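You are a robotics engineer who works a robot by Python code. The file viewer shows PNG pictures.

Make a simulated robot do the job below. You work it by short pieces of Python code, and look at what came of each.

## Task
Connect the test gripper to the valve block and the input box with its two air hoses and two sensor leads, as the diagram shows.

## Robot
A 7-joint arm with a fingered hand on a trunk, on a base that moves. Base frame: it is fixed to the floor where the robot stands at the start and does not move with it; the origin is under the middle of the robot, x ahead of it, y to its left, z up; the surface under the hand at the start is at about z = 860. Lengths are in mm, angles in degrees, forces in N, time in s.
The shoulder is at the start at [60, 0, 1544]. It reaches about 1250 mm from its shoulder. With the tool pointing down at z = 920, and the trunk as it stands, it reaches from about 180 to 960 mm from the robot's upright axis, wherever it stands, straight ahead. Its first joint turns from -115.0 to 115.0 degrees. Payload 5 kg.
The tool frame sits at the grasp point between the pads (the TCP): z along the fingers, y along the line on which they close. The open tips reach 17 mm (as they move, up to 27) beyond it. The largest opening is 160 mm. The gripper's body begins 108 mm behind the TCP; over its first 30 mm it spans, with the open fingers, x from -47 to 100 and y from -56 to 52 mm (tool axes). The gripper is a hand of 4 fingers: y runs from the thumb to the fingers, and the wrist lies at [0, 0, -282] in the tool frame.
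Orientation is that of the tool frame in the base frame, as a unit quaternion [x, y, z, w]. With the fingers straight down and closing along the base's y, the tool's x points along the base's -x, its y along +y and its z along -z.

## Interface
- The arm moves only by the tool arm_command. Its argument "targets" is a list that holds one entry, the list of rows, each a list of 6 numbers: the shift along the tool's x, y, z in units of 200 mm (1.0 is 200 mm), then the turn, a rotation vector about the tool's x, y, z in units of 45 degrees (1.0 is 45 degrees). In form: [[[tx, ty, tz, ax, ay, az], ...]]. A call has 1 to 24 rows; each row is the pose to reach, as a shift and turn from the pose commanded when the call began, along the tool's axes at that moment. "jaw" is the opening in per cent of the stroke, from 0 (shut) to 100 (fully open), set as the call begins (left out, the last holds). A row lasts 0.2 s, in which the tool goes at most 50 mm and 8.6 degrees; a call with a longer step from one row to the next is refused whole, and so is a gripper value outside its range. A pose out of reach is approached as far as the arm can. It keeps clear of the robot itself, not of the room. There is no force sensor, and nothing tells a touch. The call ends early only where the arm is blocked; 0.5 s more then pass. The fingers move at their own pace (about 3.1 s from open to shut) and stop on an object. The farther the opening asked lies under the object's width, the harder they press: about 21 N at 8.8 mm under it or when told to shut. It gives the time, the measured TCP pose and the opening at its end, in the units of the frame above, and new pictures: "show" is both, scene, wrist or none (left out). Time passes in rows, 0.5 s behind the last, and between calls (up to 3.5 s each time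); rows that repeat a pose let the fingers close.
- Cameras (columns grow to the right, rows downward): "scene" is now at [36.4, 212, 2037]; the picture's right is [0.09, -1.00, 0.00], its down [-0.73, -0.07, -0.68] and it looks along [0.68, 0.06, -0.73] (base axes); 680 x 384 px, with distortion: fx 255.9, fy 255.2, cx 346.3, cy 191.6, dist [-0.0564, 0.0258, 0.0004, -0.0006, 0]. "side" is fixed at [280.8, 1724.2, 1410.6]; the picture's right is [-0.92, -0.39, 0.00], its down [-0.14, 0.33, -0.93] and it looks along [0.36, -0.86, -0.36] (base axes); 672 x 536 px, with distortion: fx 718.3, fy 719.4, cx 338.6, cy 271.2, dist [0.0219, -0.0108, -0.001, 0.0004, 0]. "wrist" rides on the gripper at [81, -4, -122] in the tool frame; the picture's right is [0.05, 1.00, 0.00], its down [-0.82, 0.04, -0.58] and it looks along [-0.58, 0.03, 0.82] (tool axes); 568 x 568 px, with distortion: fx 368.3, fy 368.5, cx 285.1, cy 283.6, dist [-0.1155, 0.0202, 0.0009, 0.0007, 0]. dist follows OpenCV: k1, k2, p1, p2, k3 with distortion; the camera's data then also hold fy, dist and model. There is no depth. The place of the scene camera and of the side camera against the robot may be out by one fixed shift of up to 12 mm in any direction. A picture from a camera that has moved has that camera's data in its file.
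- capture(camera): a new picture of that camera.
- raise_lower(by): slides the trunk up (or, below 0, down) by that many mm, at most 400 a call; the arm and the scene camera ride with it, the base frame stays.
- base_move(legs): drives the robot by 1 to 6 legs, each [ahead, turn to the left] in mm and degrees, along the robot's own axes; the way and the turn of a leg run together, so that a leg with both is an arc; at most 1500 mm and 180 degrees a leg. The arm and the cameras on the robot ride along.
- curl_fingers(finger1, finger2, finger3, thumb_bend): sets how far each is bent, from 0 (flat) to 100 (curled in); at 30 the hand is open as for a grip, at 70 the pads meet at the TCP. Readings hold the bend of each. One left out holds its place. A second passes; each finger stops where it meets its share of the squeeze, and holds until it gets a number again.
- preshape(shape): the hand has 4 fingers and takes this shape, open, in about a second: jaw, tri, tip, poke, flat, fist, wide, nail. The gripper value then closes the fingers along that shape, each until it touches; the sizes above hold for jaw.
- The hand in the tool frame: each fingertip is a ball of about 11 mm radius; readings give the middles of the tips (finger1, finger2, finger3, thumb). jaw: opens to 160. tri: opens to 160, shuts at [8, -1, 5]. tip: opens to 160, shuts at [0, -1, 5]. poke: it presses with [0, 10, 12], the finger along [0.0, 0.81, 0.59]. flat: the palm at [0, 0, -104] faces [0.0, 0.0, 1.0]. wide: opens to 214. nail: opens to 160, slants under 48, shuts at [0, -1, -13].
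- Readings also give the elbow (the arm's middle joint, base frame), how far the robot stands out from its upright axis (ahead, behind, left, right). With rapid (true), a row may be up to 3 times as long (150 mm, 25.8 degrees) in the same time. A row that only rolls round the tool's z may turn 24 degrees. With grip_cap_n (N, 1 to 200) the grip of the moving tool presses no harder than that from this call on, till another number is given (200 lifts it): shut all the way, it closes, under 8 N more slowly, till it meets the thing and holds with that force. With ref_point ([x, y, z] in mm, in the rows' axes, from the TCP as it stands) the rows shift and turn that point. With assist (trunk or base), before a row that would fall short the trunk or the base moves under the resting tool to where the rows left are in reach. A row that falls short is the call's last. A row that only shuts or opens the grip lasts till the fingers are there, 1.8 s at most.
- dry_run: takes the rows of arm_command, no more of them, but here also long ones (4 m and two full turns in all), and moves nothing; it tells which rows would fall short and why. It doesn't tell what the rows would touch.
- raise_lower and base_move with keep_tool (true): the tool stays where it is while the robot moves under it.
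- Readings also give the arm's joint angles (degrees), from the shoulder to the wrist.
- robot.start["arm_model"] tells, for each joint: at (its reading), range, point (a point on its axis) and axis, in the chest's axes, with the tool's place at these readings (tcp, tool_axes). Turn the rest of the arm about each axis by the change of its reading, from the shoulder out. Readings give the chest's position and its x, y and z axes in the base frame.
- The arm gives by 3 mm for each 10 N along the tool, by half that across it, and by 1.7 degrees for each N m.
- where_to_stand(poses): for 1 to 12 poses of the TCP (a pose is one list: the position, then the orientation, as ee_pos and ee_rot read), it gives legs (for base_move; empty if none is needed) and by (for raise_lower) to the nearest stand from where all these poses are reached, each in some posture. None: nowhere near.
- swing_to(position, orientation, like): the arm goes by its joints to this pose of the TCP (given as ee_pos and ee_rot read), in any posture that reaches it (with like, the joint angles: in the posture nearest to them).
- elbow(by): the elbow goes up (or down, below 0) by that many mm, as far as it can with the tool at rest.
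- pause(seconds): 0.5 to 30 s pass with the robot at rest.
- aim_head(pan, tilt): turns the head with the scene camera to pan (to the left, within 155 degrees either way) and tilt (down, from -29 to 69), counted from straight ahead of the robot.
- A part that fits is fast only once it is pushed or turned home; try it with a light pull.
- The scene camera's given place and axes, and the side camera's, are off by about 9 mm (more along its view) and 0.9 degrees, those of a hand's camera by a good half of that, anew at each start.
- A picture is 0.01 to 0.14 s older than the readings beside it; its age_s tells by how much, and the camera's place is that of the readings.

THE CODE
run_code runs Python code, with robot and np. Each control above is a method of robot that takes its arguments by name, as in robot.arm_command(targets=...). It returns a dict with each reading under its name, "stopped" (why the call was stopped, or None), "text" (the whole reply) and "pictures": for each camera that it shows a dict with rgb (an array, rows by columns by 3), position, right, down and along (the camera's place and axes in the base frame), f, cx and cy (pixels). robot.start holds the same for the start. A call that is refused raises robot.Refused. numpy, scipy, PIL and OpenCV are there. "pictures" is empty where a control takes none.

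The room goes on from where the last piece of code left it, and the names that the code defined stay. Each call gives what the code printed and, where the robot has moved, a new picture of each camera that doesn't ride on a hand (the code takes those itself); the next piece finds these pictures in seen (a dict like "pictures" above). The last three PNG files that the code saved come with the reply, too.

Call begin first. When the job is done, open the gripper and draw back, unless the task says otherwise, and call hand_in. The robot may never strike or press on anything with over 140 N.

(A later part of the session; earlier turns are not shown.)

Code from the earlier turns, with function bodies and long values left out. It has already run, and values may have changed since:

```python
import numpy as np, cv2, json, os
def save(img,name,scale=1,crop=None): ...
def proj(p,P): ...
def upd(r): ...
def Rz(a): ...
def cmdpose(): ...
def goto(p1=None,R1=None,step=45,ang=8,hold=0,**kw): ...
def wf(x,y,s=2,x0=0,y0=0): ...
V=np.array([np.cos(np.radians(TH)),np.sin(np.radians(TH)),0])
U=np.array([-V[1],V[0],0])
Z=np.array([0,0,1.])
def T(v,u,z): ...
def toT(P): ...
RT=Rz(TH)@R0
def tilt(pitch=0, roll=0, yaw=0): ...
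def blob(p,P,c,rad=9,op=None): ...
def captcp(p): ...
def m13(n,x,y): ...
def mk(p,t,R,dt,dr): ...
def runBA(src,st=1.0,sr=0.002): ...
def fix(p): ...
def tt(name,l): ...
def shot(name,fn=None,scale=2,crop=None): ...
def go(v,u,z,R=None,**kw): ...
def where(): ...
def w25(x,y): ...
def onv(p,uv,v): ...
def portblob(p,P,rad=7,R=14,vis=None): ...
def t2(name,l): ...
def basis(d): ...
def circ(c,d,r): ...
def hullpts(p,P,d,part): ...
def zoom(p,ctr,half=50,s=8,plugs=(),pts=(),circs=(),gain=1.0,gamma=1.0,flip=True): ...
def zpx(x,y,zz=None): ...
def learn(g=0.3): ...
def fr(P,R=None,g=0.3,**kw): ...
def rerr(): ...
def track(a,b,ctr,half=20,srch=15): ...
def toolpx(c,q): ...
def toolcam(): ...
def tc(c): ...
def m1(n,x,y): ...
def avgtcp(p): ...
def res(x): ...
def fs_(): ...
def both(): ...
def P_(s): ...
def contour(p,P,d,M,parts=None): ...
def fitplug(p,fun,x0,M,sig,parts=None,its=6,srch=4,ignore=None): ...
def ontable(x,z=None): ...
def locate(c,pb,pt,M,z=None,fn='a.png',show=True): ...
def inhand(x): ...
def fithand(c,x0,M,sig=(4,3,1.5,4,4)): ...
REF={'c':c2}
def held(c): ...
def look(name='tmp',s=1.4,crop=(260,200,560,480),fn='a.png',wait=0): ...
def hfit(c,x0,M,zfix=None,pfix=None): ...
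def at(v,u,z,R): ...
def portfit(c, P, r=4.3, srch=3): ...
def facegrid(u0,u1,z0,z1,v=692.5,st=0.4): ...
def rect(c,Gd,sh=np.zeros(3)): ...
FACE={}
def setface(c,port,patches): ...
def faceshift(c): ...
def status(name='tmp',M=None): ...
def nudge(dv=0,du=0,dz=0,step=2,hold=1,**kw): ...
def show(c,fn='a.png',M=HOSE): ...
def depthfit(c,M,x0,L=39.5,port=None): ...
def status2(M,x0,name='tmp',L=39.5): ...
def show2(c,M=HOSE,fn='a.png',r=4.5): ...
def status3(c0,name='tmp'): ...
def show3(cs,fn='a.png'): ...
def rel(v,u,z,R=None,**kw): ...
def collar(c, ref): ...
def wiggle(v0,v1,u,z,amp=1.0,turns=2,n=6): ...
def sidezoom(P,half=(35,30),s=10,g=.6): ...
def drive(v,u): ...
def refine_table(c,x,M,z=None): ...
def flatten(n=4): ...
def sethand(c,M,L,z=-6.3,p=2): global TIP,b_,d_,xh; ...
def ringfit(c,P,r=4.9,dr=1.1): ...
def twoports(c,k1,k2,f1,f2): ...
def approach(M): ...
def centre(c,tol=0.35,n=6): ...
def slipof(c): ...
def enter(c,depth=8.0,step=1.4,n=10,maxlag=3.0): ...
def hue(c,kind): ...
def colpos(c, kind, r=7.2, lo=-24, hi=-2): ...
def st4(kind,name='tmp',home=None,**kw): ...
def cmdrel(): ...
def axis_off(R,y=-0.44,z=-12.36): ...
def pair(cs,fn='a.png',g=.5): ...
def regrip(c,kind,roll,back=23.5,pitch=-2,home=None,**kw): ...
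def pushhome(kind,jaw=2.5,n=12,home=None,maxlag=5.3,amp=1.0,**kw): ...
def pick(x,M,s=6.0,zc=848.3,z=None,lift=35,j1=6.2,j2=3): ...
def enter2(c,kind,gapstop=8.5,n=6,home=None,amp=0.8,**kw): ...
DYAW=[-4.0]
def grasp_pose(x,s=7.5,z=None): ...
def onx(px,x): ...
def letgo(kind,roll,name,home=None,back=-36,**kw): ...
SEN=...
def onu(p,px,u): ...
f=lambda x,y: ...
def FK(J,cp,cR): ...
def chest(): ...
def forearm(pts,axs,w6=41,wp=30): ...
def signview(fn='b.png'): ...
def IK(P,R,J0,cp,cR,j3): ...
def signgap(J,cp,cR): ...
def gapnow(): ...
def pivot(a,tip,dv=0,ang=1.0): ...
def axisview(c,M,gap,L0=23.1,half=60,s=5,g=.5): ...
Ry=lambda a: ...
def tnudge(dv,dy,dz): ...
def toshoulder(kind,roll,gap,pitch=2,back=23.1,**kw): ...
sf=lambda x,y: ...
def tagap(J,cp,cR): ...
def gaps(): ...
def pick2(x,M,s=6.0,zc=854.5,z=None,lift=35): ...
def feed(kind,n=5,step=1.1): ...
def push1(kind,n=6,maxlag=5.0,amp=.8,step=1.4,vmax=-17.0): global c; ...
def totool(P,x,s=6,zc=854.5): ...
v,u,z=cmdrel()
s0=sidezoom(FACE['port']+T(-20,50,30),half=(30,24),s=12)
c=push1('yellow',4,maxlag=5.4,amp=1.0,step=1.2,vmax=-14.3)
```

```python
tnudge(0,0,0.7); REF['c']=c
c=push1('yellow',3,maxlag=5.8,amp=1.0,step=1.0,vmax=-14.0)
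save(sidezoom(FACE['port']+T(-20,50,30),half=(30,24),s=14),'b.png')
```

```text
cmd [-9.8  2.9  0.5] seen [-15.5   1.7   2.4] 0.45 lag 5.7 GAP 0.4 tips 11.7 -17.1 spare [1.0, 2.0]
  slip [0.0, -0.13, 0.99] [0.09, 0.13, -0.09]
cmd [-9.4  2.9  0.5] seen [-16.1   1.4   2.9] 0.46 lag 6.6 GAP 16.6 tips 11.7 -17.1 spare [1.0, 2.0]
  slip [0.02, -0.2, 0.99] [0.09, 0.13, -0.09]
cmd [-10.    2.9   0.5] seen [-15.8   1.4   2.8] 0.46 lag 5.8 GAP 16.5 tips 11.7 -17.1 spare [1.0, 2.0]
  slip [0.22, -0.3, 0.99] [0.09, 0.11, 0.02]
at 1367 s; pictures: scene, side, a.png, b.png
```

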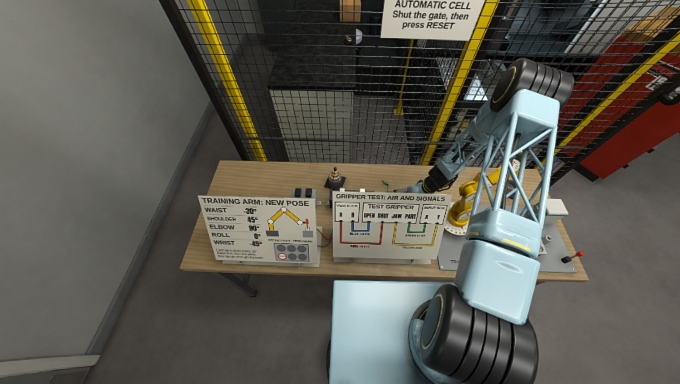

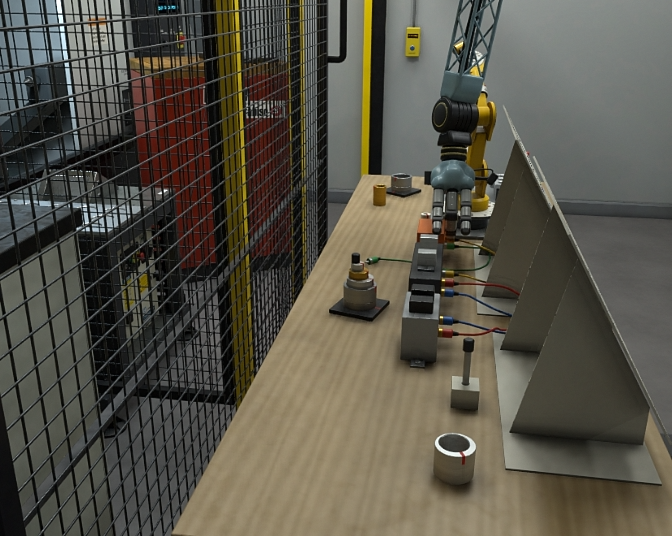

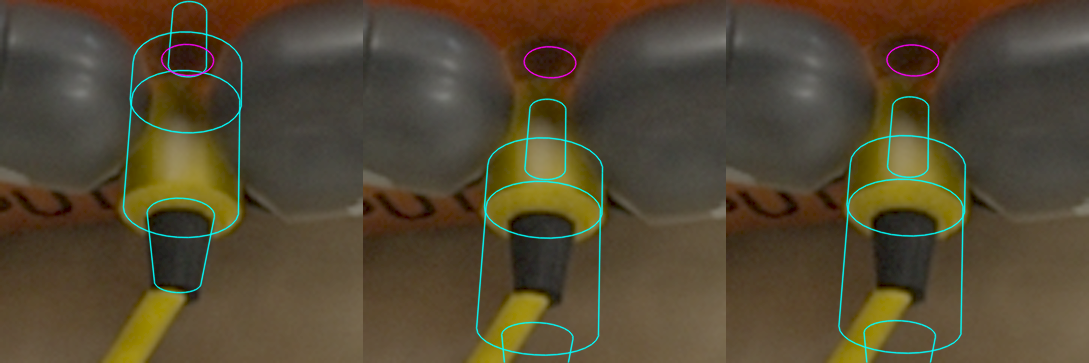

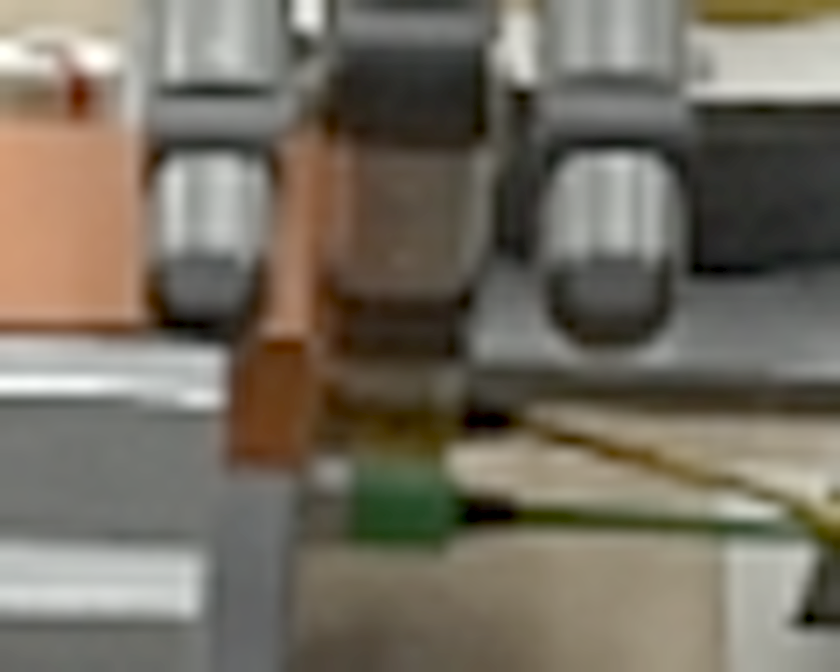

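```python
v,u,z=cmdrel(); rel(-14.6,u,z+.5,step=2,hold=1); c=st4('yellow',lo=-12); rel(-16.0,u,z+.5,step=2,hold=2); c=st4('yellow',lo=-12); print(slipof(c))
rel(-11.5,u,z+.5,step=1.5,hold=2); rel(-14.6,u,z+.5,step=2,hold=1)
goto(jaw=12,hold=6); c1=st4('yellow',lo=-12); fs_()
rel(-32,u,z+2,step=3,hold=1); c=st4('yellow','Y4',lo=-12); print(rerr()); gaps()
save(np.hstack([zoom(c1,proj(c1,c1['port']-V*19)[0],60,5,gamma=.5),zoom(c,proj(c,c['port']-V*19)[0],60,5,gamma=.5),axisview(c,SEN,0)]),'a.png'); save(sidezoom(FACE['port']+T(-20,50,30),half=(30,24),s=14),'b.png')
```

```text
cmd [-14.6   2.9   1. ] seen [-15.8   1.5   2.8] 0.46 lag 1.2 GAP 1.4 tips 11.7 -17.1 spare [1.0, 2.0]
cmd [-16.    2.9   1. ] seen [-15.7   1.6   2.7] 0.46 lag -0.3 GAP 1.1 tips 11.7 -17.1 spare [1.0, 2.0]
[-0.19, 0.13, 0.99]
cmd [-14.6   2.9   1. ] seen [-15.7   2.6   2.6] 0.41 lag 1.1 GAP 0.7 tips 20.1 -21.7 spare [0.0, 2.0]
nail 18.8 [0.0, 70.0, 2.0, 56.0] [[29.9, 125.2, -15.0], [-0.3, 20.1, -10.8], [-29.9, 124.9, -14.1], [0.6, -21.7, -13.6]]
cmd [-32.    2.9   2.5] seen [-30.6   2.1   2.6] 0.29 lag -1.4 GAP -0.1 tips 20.1 -21.7 spare [0.0, 2.0]
[-0.06, -0.21, -0.03]
sign 45.0 train 28 J [24.2, 69.2, 9.2, 106.4, 36.8, 15.6, -146.4] chest z 1473.4
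at 1375 s; pictures: scene, side, a.png, b.png
```

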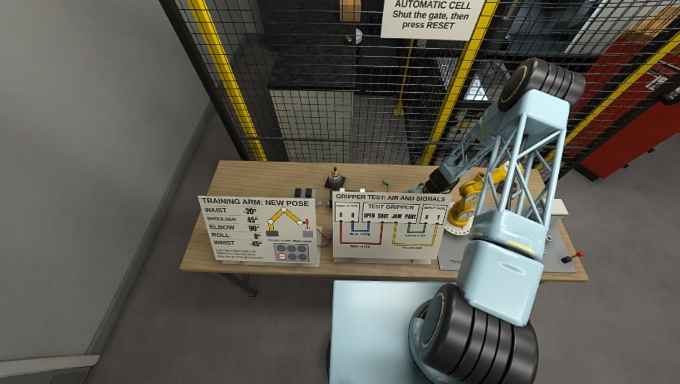

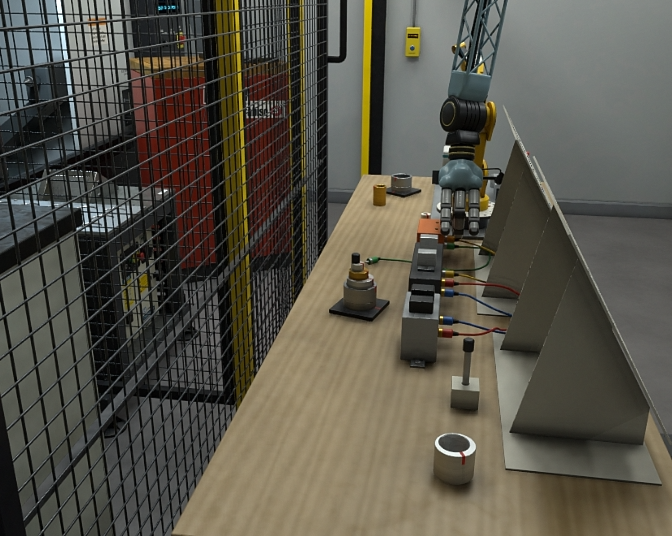

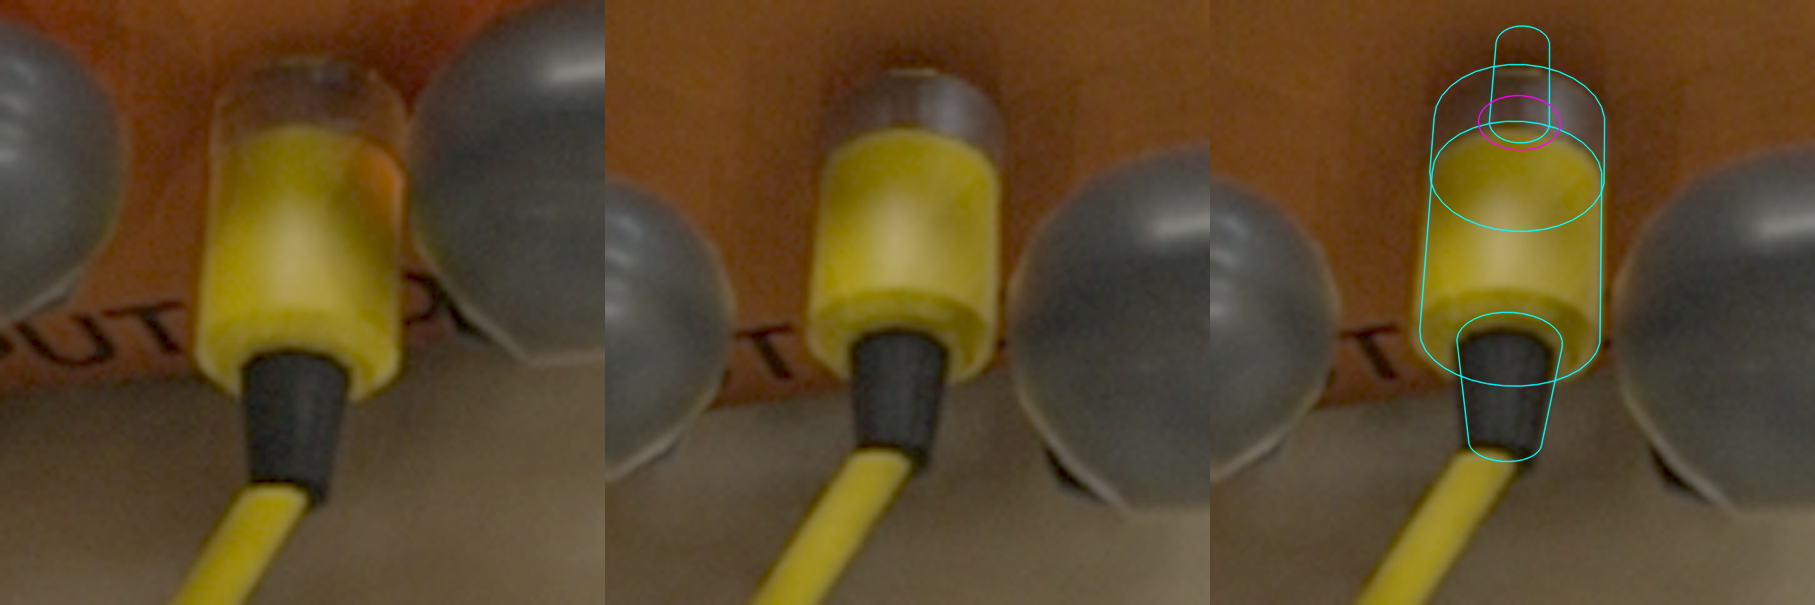

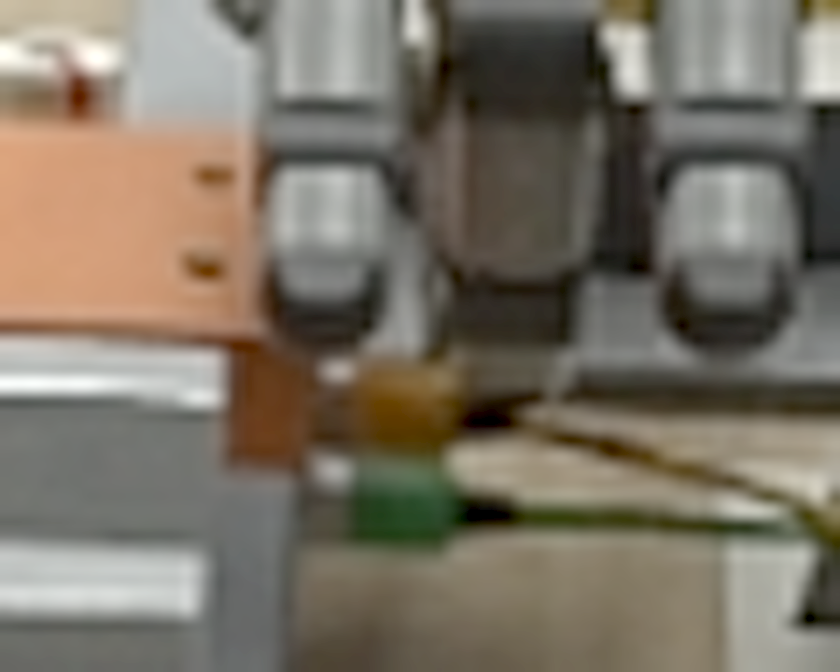

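```python
import inspect
print(where())
rel(-30,3,60,step=8)
fr(T(695,19,1000),tilt(8,19.5),step=10,ang=3)
fr(T(780,80,1020),RT)
print(where())
```

```text
T [662.   17.9 893.6] err [ 1.5 -1.1  0.8] J [24.2, 69.2, 9.2, 106.4, 36.8, 15.6, -146.4] elbowT [ 568.  -111.3 1610.4] w 18.8 t 1374.5
None
T [ 780.3   77.5 1019.1] err [ 0.2 -1.7 -0.6] J [-6.4, 56.9, -8.9, 100.9, 19.2, 23.7, -105.3] elbowT [ 562.3  121.7 1708.2] w 19.0 t 1379.8
None
at 1380 s; pictures: scene, side
```

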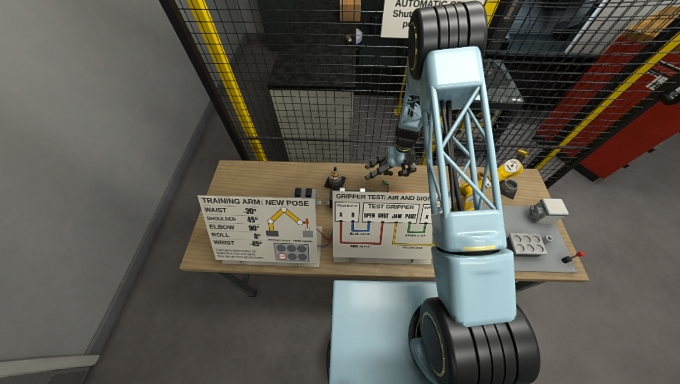

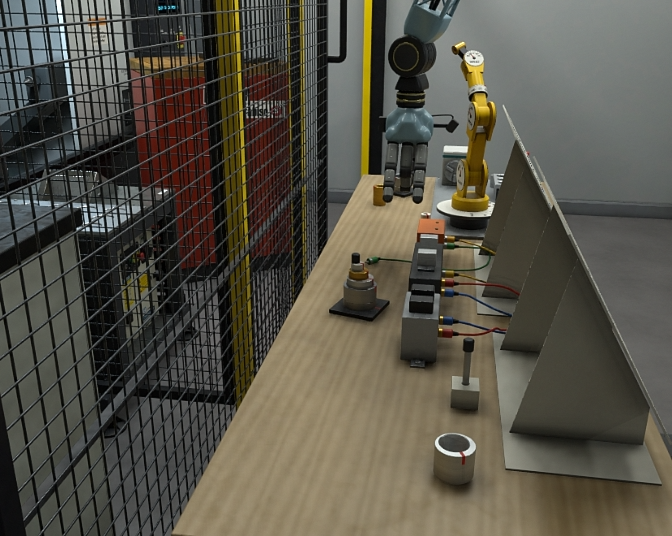

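```python
goto(jaw=30)
fr(T(830,90,1000),RT)
c=shot('g2a','a.png',scale=2)
print(where())
print(DYAW, RT)
```

```text
T [830.7  91.1 998.9] err [ 0.5  0.8 -0.8] J [-7.4, 62.0, -9.5, 91.3, 18.2, 28.3, -102.3] elbowT [ 582.1  132.4 1667.5] w 48.1 t 1382.6
None
[0] [[-1.  -0.2  0. ]
 [-0.2  1.   0. ]
 [ 0.   0.  -1. ]]
at 1383 s; pictures: scene, side, a.png
```

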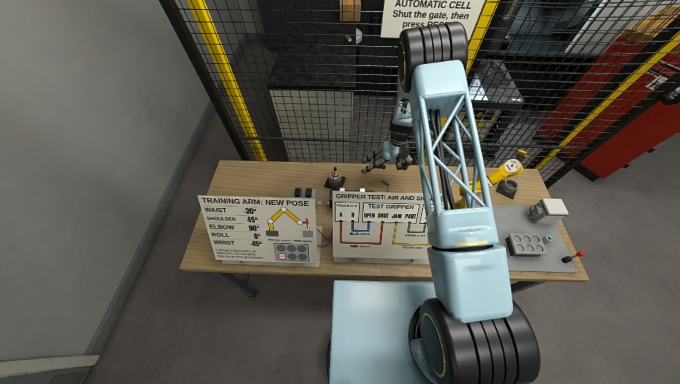

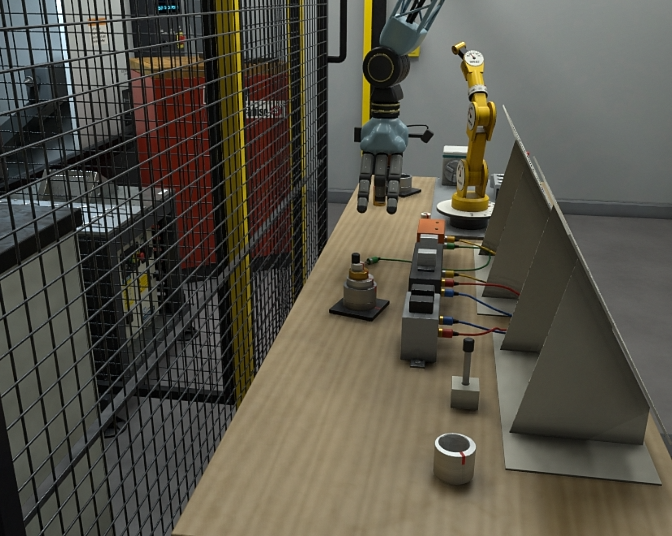

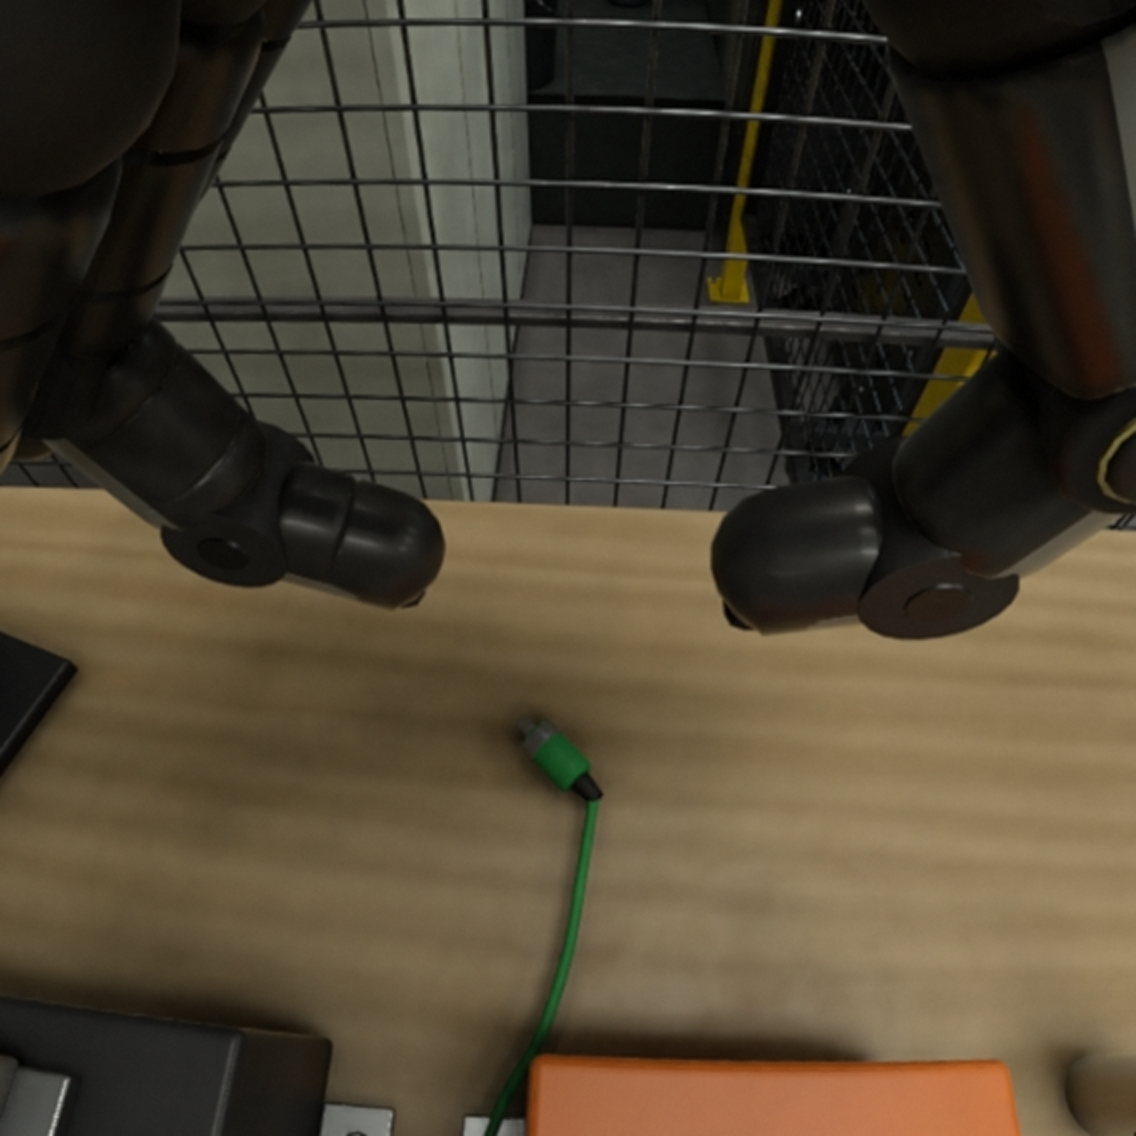

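```python
x=locate(c,wf(581,779,2),wf(521,720,2),SEN,show=True)
print(x)
for dy in (0,8,-8):
    DYAW[0]=dy
    G,Rg=grasp_pose(x,6)
    print(dy,toT(G), np.round(Rg,2).tolist())
    for nm,p in (('f1',[30,135,6]),('f1b',[30,120,6]),('f3',[-30,135,6]),('cam',[81,-4,-122])):
        print('   ',nm,toT(G+Z*857+Rg@np.array(p,float)))
DYAW[0]=0
print(robot.pause(seconds=.5)['text'])
```

```text
plug v,u,yaw [841.4  88.4  45.4] (93, -0.03, 0.25)
[841.4  88.4  45.4]
0 [845.3  93.    0. ] [[-0.51, -0.86, 0.0], [-0.86, 0.51, 0.0], [0.0, 0.0, -1.0]]
    f1 [728.1 166.4 851. ]
    f1b [738.8 155.8 851. ]
    f3 [770.2 209.1 851. ]
    cam [791.3  32.5 979. ]
8 [845.3  92.9   0. ] [[-0.38, -0.92, 0.0], [-0.92, 0.38, 0.0], [0.0, 0.0, -1.0]]
    f1 [719.  149.3 851. ]
    f1b [731.1 140.3 851. ]
    f3 [754.8 197.5 851. ]
    cam [800.3  25.5 979. ]
-8 [845.4  93.    0. ] [[-0.62, -0.78, 0.0], [-0.78, 0.62, 0.0], [0.0, 0.0, -1.0]]
    f1 [739.5 182.  851. ]
    f1b [748.6 170.1 851. ]
    f3 [787.2 218.5 851. ]
    cam [783.5  40.6 979. ]
time: 1383.1
ee_pos: [784.0, 289.5, 999.0]
ee_rot: [-0.121, 0.993, 0.001, -0.002]
width: 48.1
shape: nail
bend: [0.0, 62.0, 2.0, 45.0]
fingertips: [[29.9, 125.2, -15.0], [-0.4, 34.1, -11.5], [-30.0, 123.5, -14.4], [-1.2, -36.8, -13.8]]
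joint angles: [-7.4, 62.0, -9.4, 91.4, 18.2, 28.2, -102.4]
elbow: [532.8, 269.3, 1667.5]
trunk travel left (down, up): [-826.0, 164.0]
robot x, y, heading: [46.9, 86.6, 14.8]
stands out: [830.0, 310.0, 350.0, 350.0]
chest position: [44.7, 87.2, 1469.8]
chest axes: [[0.9674, 0.2532, -0.0002], [-0.2532, 0.9674, -0.0001], [0.0002, 0.0001, 1.0]]
head pan, tilt: [0.1, 58.1]
at 1383 s; pictures: scene, side, a.png
```

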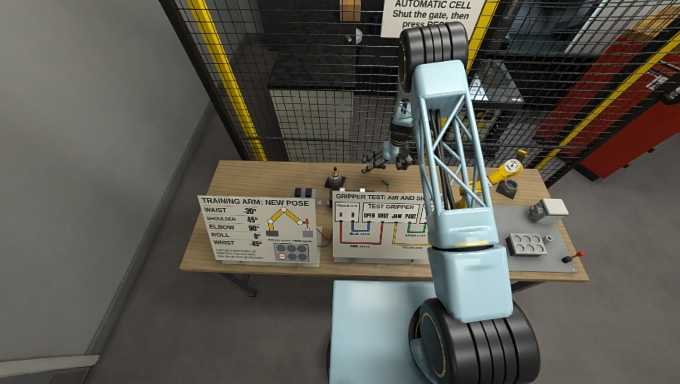

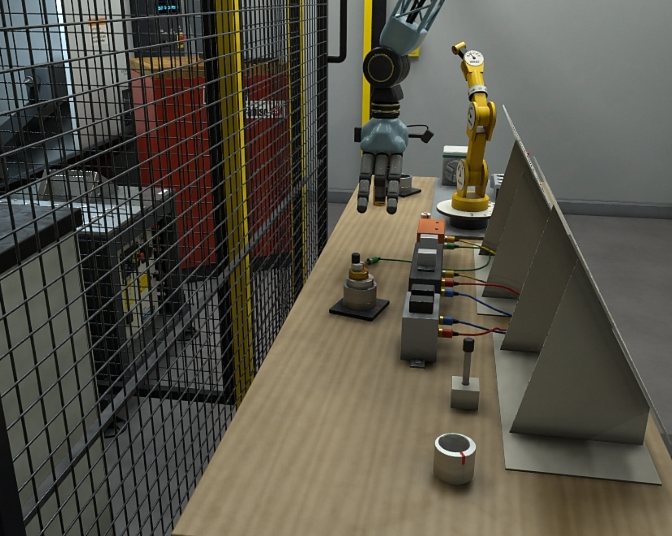

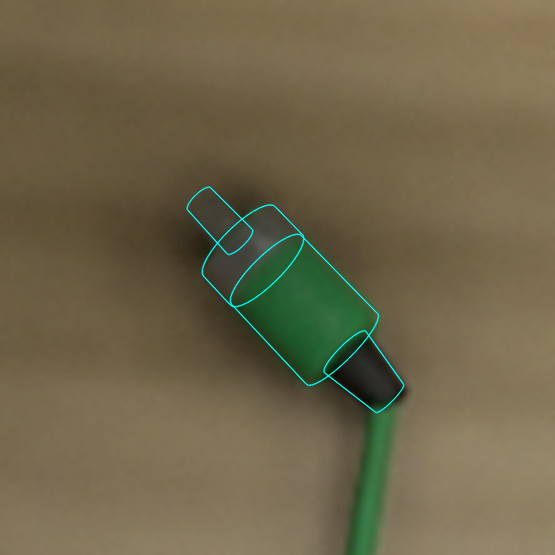

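```python
def Ryaw(a):
    a=np.radians(a); d=V*np.cos(a)+U*np.sin(a); y=-V*np.sin(a)+U*np.cos(a)
    return np.column_stack([-d,y,-Z])
Rp=Ryaw(12); yv=np.array([-np.sin(np.radians(12)),np.cos(np.radians(12))])
B=np.array([833.7,80.6])
def f2(th,lat=16):
    t=np.radians(th); return B+31*np.array([np.cos(t),np.sin(t)])+lat*np.array([-np.sin(t),np.cos(t)])
p=f2(45.4,24)-34*yv
print(p)
fr(T(p[0],p[1],900),Rp)
fr(T(p[0],p[1],870),Rp,step=8)
c=shot('g2b','a.png',scale=2)
print(where())
```

```text
[845.4  86.3]
T [846.1  85.7 870.7] err [ 0.4 -0.4  0.5] J [-4.5, 75.1, -6.0, 81.1, 14.2, 24.2, -111.3] elbowT [ 615.6  112.8 1556.5] w 48.1 t 1385.4
None
at 1385 s; pictures: scene, side, a.png
```

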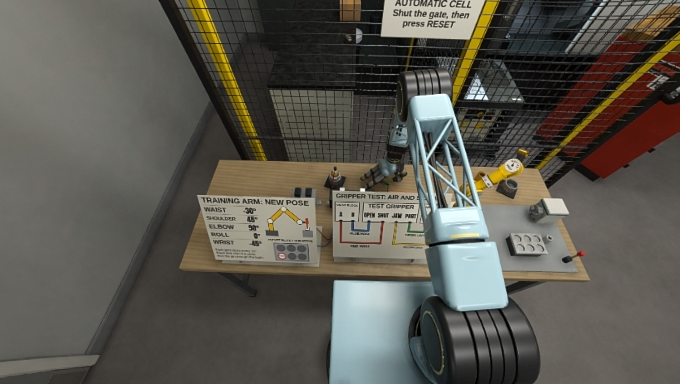

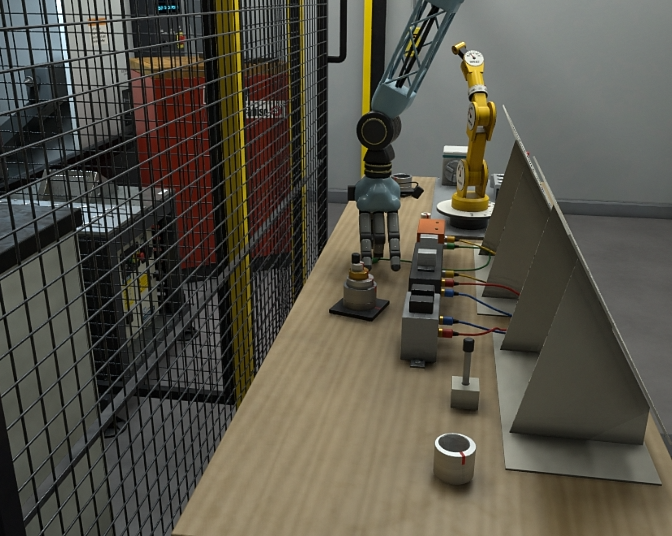

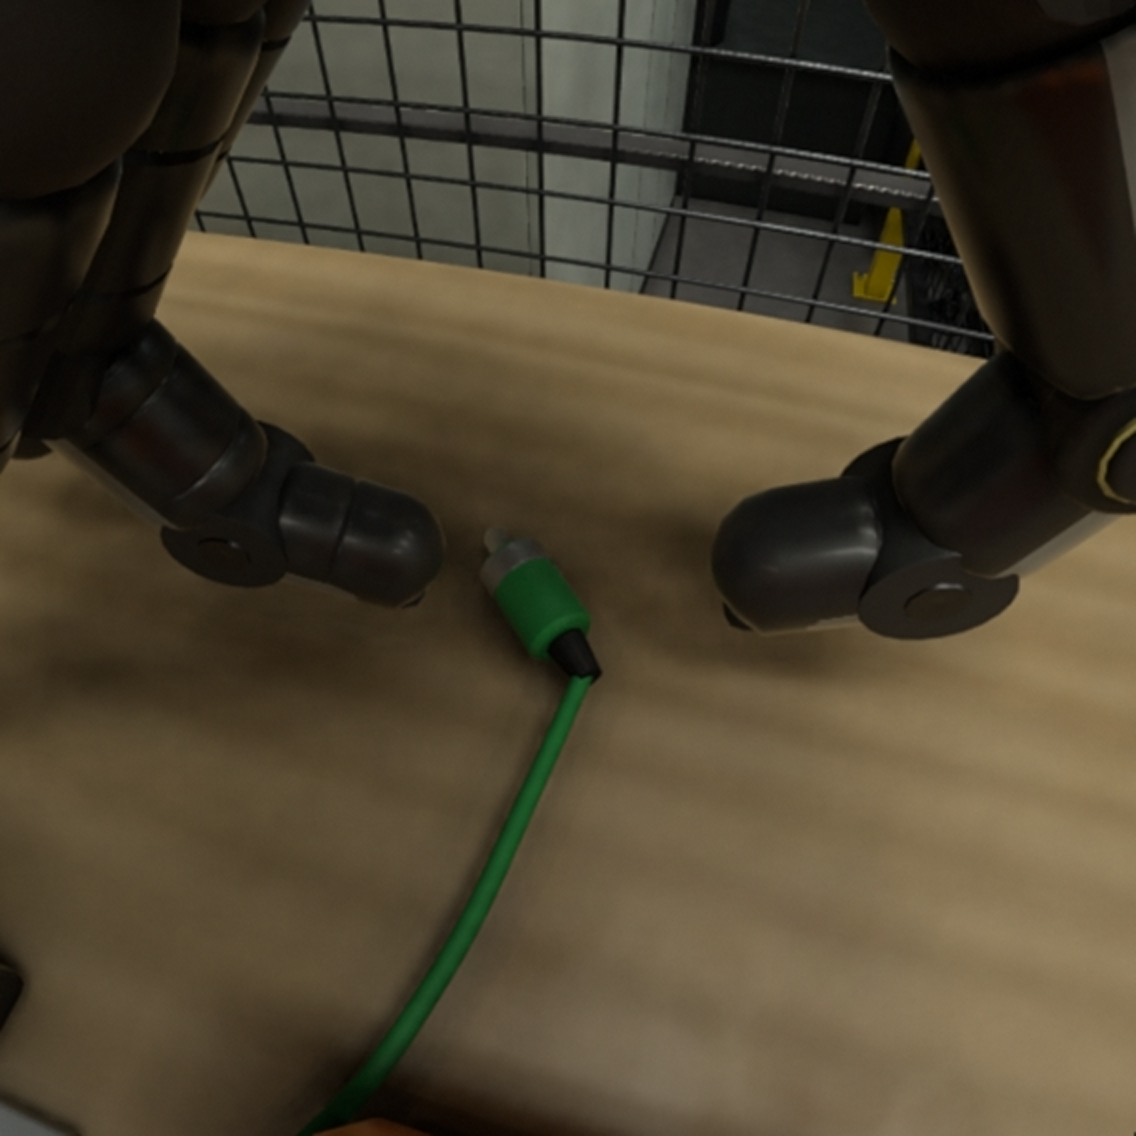

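```python
fr(T(p[0],p[1],855.8),Rp,step=4)
for th in (45,35,25,15):
    q=f2(th,15)-34*yv
    goto(T(q[0],q[1],855.8),Rp,step=3) if 'step' in inspect.signature(goto).parameters else fr(T(q[0],q[1],855.8),Rp,step=3)
c=shot('g2c','a.png',scale=2)
print(where())
```

```text
T [865.4  70.6 854.9] err [-1.4  0.8 -0.9] J [-3.0, 78.3, -6.1, 75.2, 13.1, 27.5, -111.3] elbowT [ 619.3  101.8 1527.6] w 48.4 t 1390.7
None
at 1391 s; pictures: scene, side, a.png
```

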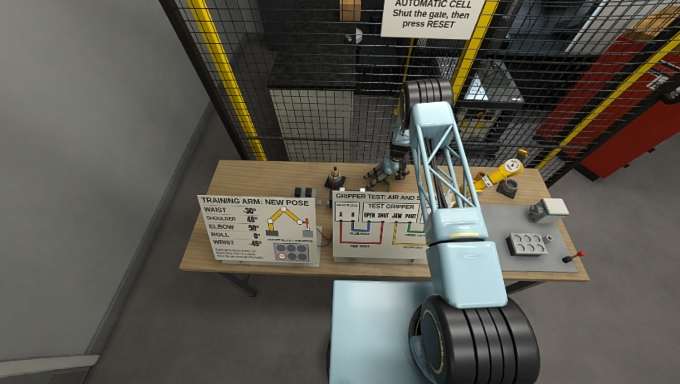

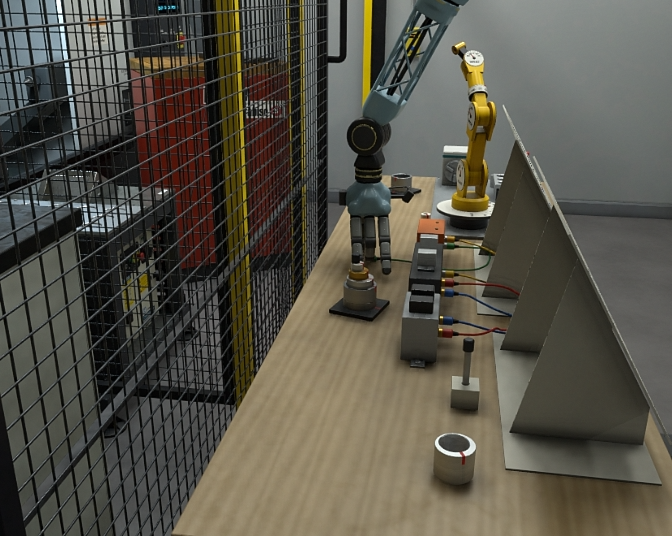

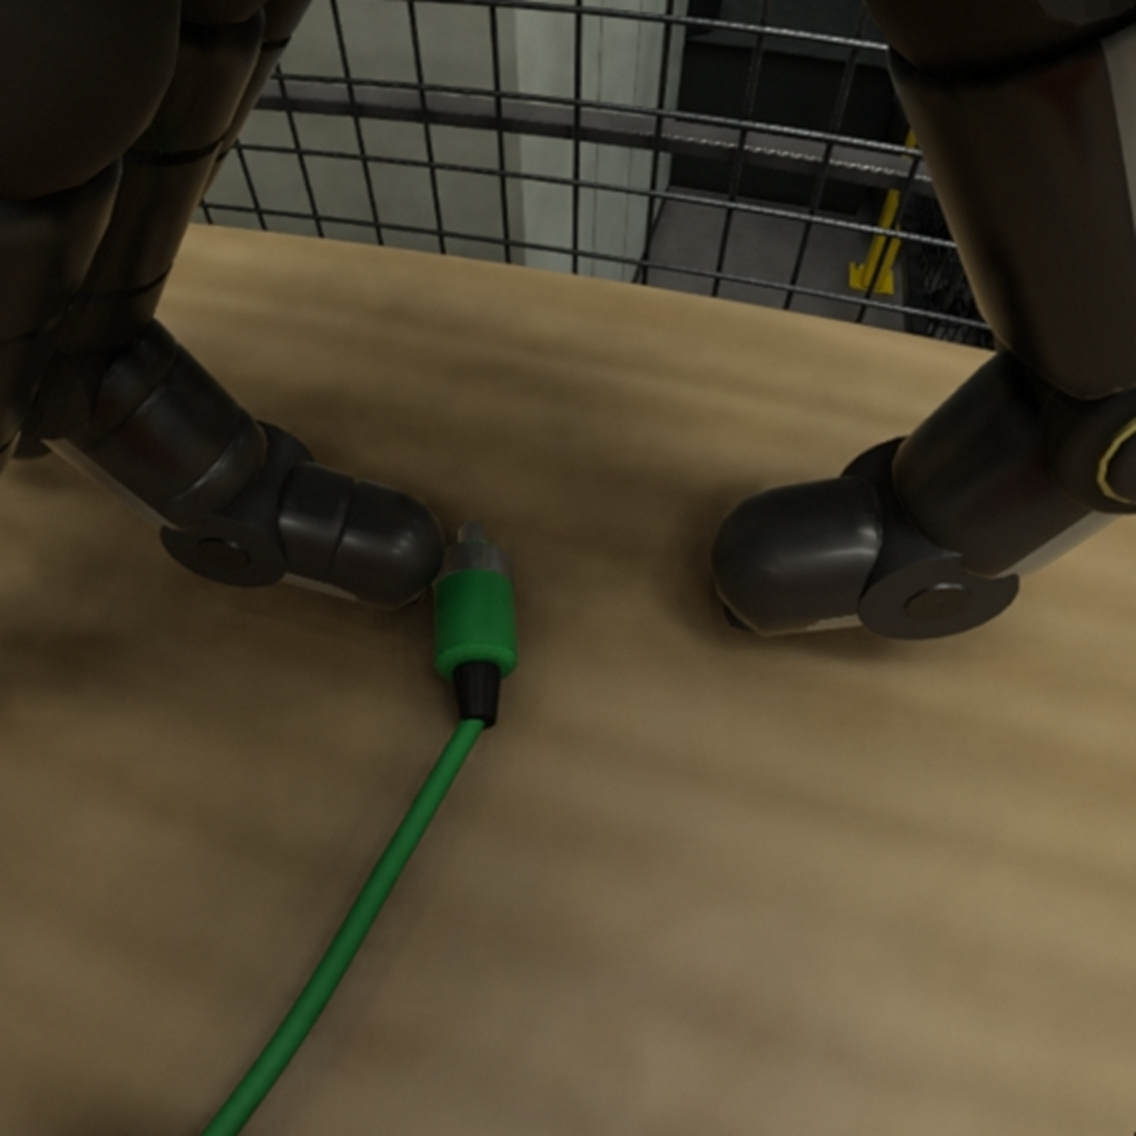

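```python
q=f2(15,22)-34*yv
fr(T(q[0],q[1],858),Rp,step=3)
fr(T(q[0]-8,q[1]+10,930),Rp,step=12)
c=shot('g2d','a.png',scale=2)
print(where())
```

```text
T [857.2  86.9 929.1] err [ 0.1  0.2 -0.6] J [-4.9, 70.5, -6.8, 82.4, 13.8, 28.1, -110.9] elbowT [ 606.2  113.8 1599.3] w 48.4 t 1393.9
None
at 1394 s; pictures: scene, side, a.png
```

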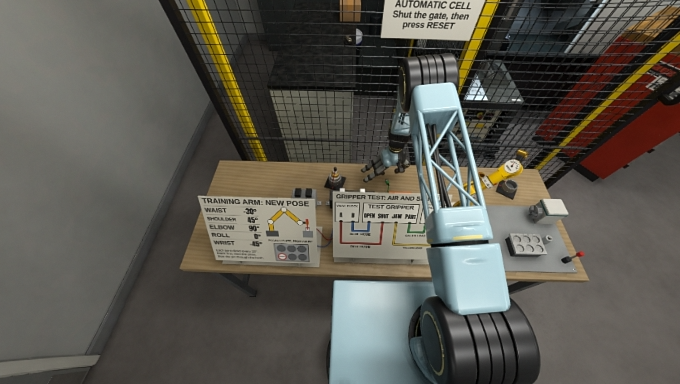

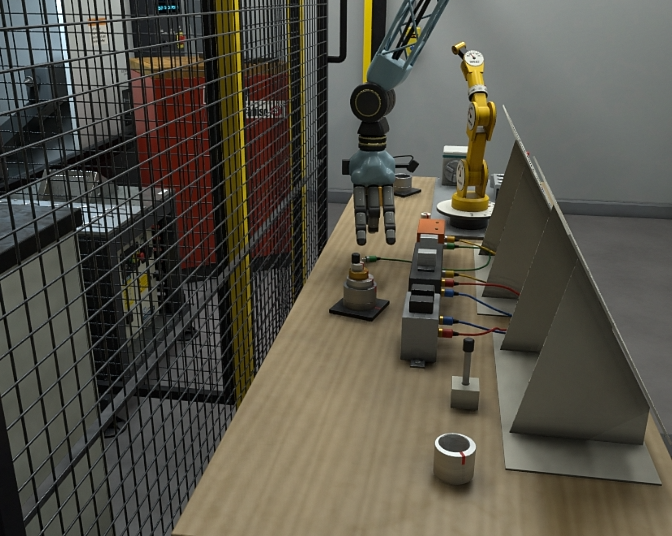

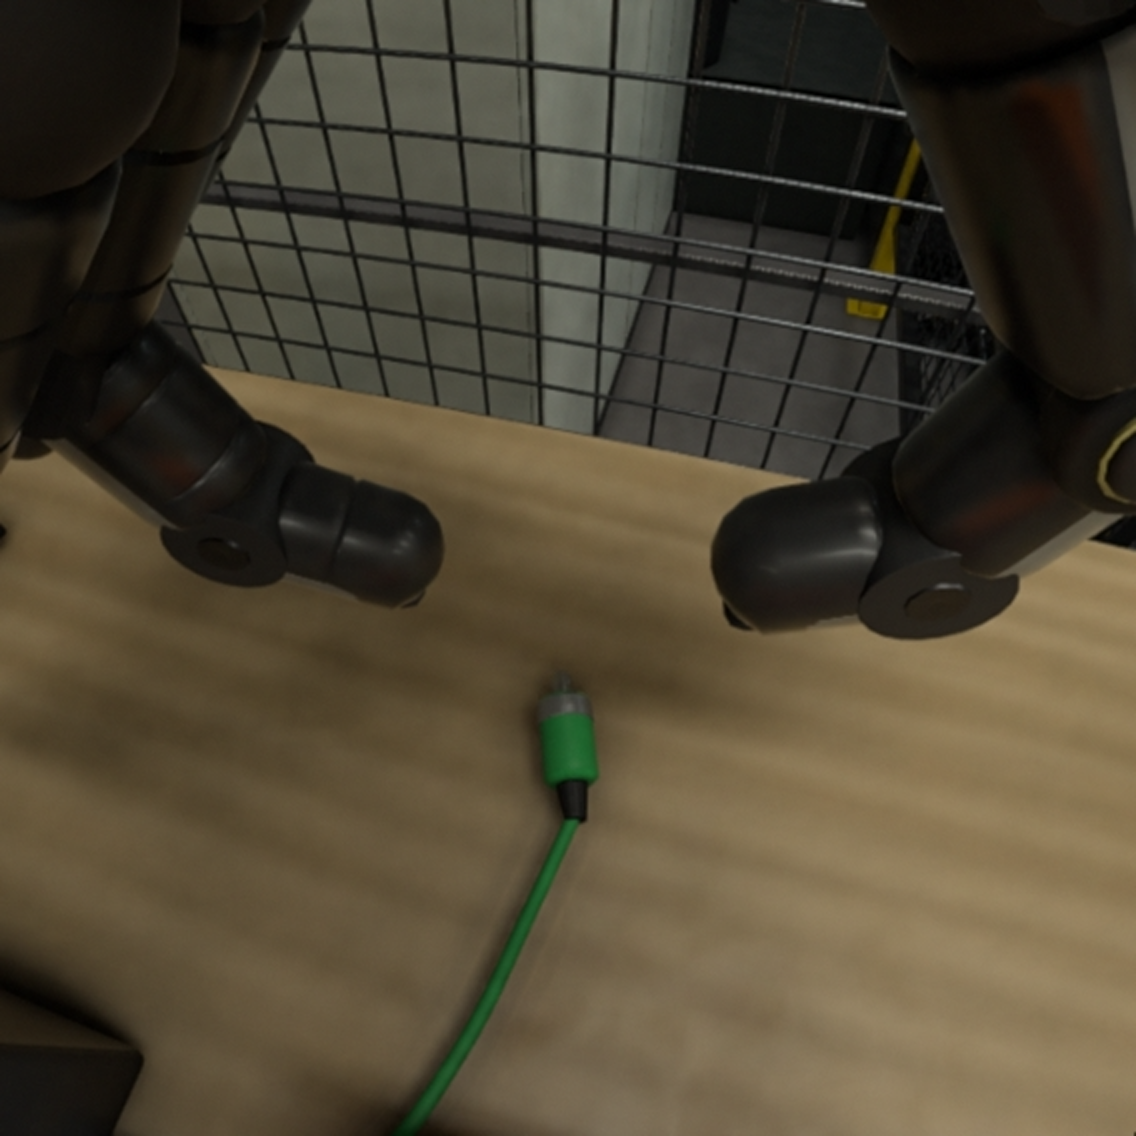

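```python
x=locate(c,wf(572,781,2),wf(562,677,2),SEN,show=True,fn='b.png')
print(x)
goto(jaw=16)
G,Rg=grasp_pose(x,6); fr(G+Z*930,Rg)
print('f1',toT(G+Z*857+Rg@np.array([30,125,-15.])))
xh=pick2(x,SEN,5.8)
print(xh, where(), fs_())
```

```text
plug v,u,yaw [843.6  82.9  20.2] (115, 0.0, 0.25)
[843.6  82.9  20.2]
f1 [777.7 192.2 872. ]
sign 207.2 train 244 J [-3.4, 73.3, -4.6, 81.8, 9.9, 25.5, -116.2] chest z 1471.6
sign 198.0 train 241 J [-3.1, 75.8, -4.2, 79.9, 9.6, 24.4, -116.0] chest z 1471.6
refit [843.1  81.7  20.9] (124, -0.0, 0.5)
T [849.   85.2 871.3] err [ 0.1 -0.   0.6] J [-3.1, 75.8, -4.2, 79.9, 9.6, 24.4, -116.0] elbowT [ 616.8  103.2 1553. ] w 25.2 t 1399.2
shift [-0.1 -1.1  0.4]
T [848.5  82.4 854.2] err [-0.3 -1.8 -0.7] J [-2.7, 77.5, -3.8, 78.4, 8.9, 24.2, -116.6] elbowT [ 619.    99.1 1540.7] w 25.2 t 1401.3
sign 192.8 train 239 J [-2.7, 77.5, -3.8, 78.4, 8.9, 24.2, -116.6] chest z 1471.6
nail 6.6 [15.0, 73.0, 16.0, 59.0] [[29.5, 110.1, -2.3], [-0.2, 13.2, -11.7], [-30.4, 108.2, -2.5], [0.9, -16.8, -14.0]]
nail 4.6 [25.0, 74.0, 25.0, 59.0] [[29.6, 97.5, 4.6], [0.3, 12.5, -12.3], [-30.2, 95.7, 4.7], [-0.1, -17.6, -12.6]]
fingers 130.3 [2.0, 74.0, 3.0, 59.0] [[30.3, 125.7, -15.1], [0.3, 12.5, -12.3], [-30.1, 121.7, -11.9], [-0.1, -17.6, -12.6]]
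in hand [ 5.6 -2.  -2.   3.7  0.5] (93, 0.0, 0.26)
T [849.1  84.  889.7] err [ 0.3 -0.2 -0.2] J [-3.0, 73.7, -4.3, 81.5, 10.1, 25.0, -117.7] elbowT [ 617.   100.3 1568.6] w 130.3 t 1411.0
fingers 130.3 [2.0, 74.0, 3.0, 59.0] [[30.3, 125.7, -15.1], [0.3, 12.5, -12.3], [-30.1, 121.7, -11.9], [-0.1, -17.6, -12.6]]
[ 5.6 -2.  -2.   3.7  0.5] None None
at 1411 s; pictures: scene, side, b.png, a.png
```

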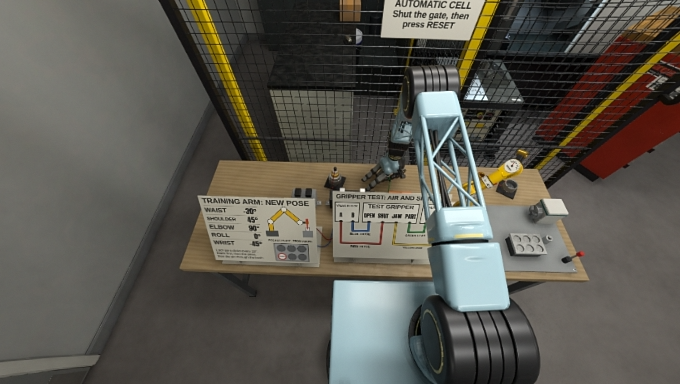

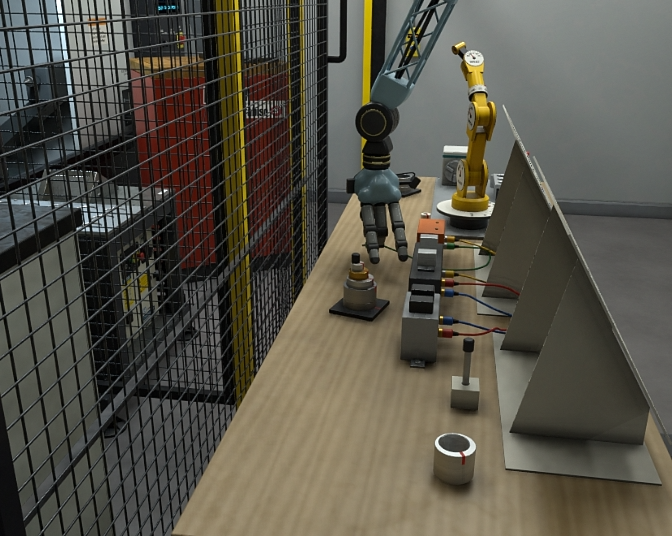

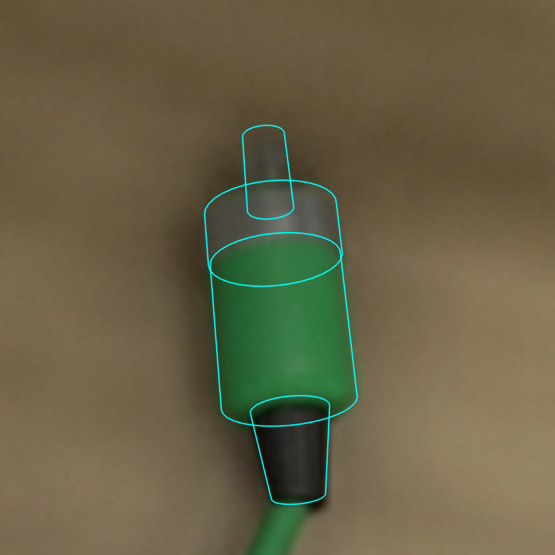

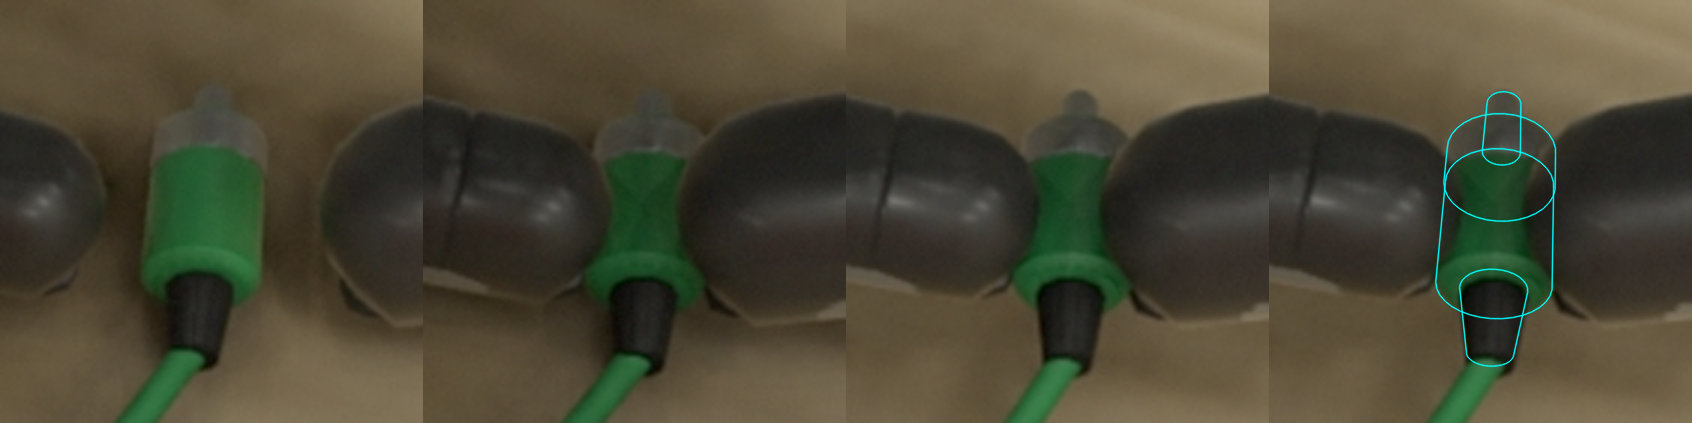

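```python
fr(T(820,100,960),RT,step=12)
goto(cmdpose()[0]+Z*.3,jaw=0,hold=3); upd(robot.curl_fingers(finger1=0,finger3=0)); upd(robot.pause(seconds=1))
fs_()
c=shot('g2e','b.png',scale=2)
r=hfit(c,xh,SEN,zfix=-2); print(r)
```

```text
fingers 130.9 [1.0, 73.0, 6.0, 59.0] [[30.3, 126.3, -16.8], [-0.1, 13.8, -10.8], [-29.7, 117.5, -9.8], [0.8, -16.8, -12.2]]
(array([ 5.7, -1.7, -2. ,  4.4, -0.2]), (90, -0.01, 0.26))
at 1416 s; pictures: scene, side, b.png
```

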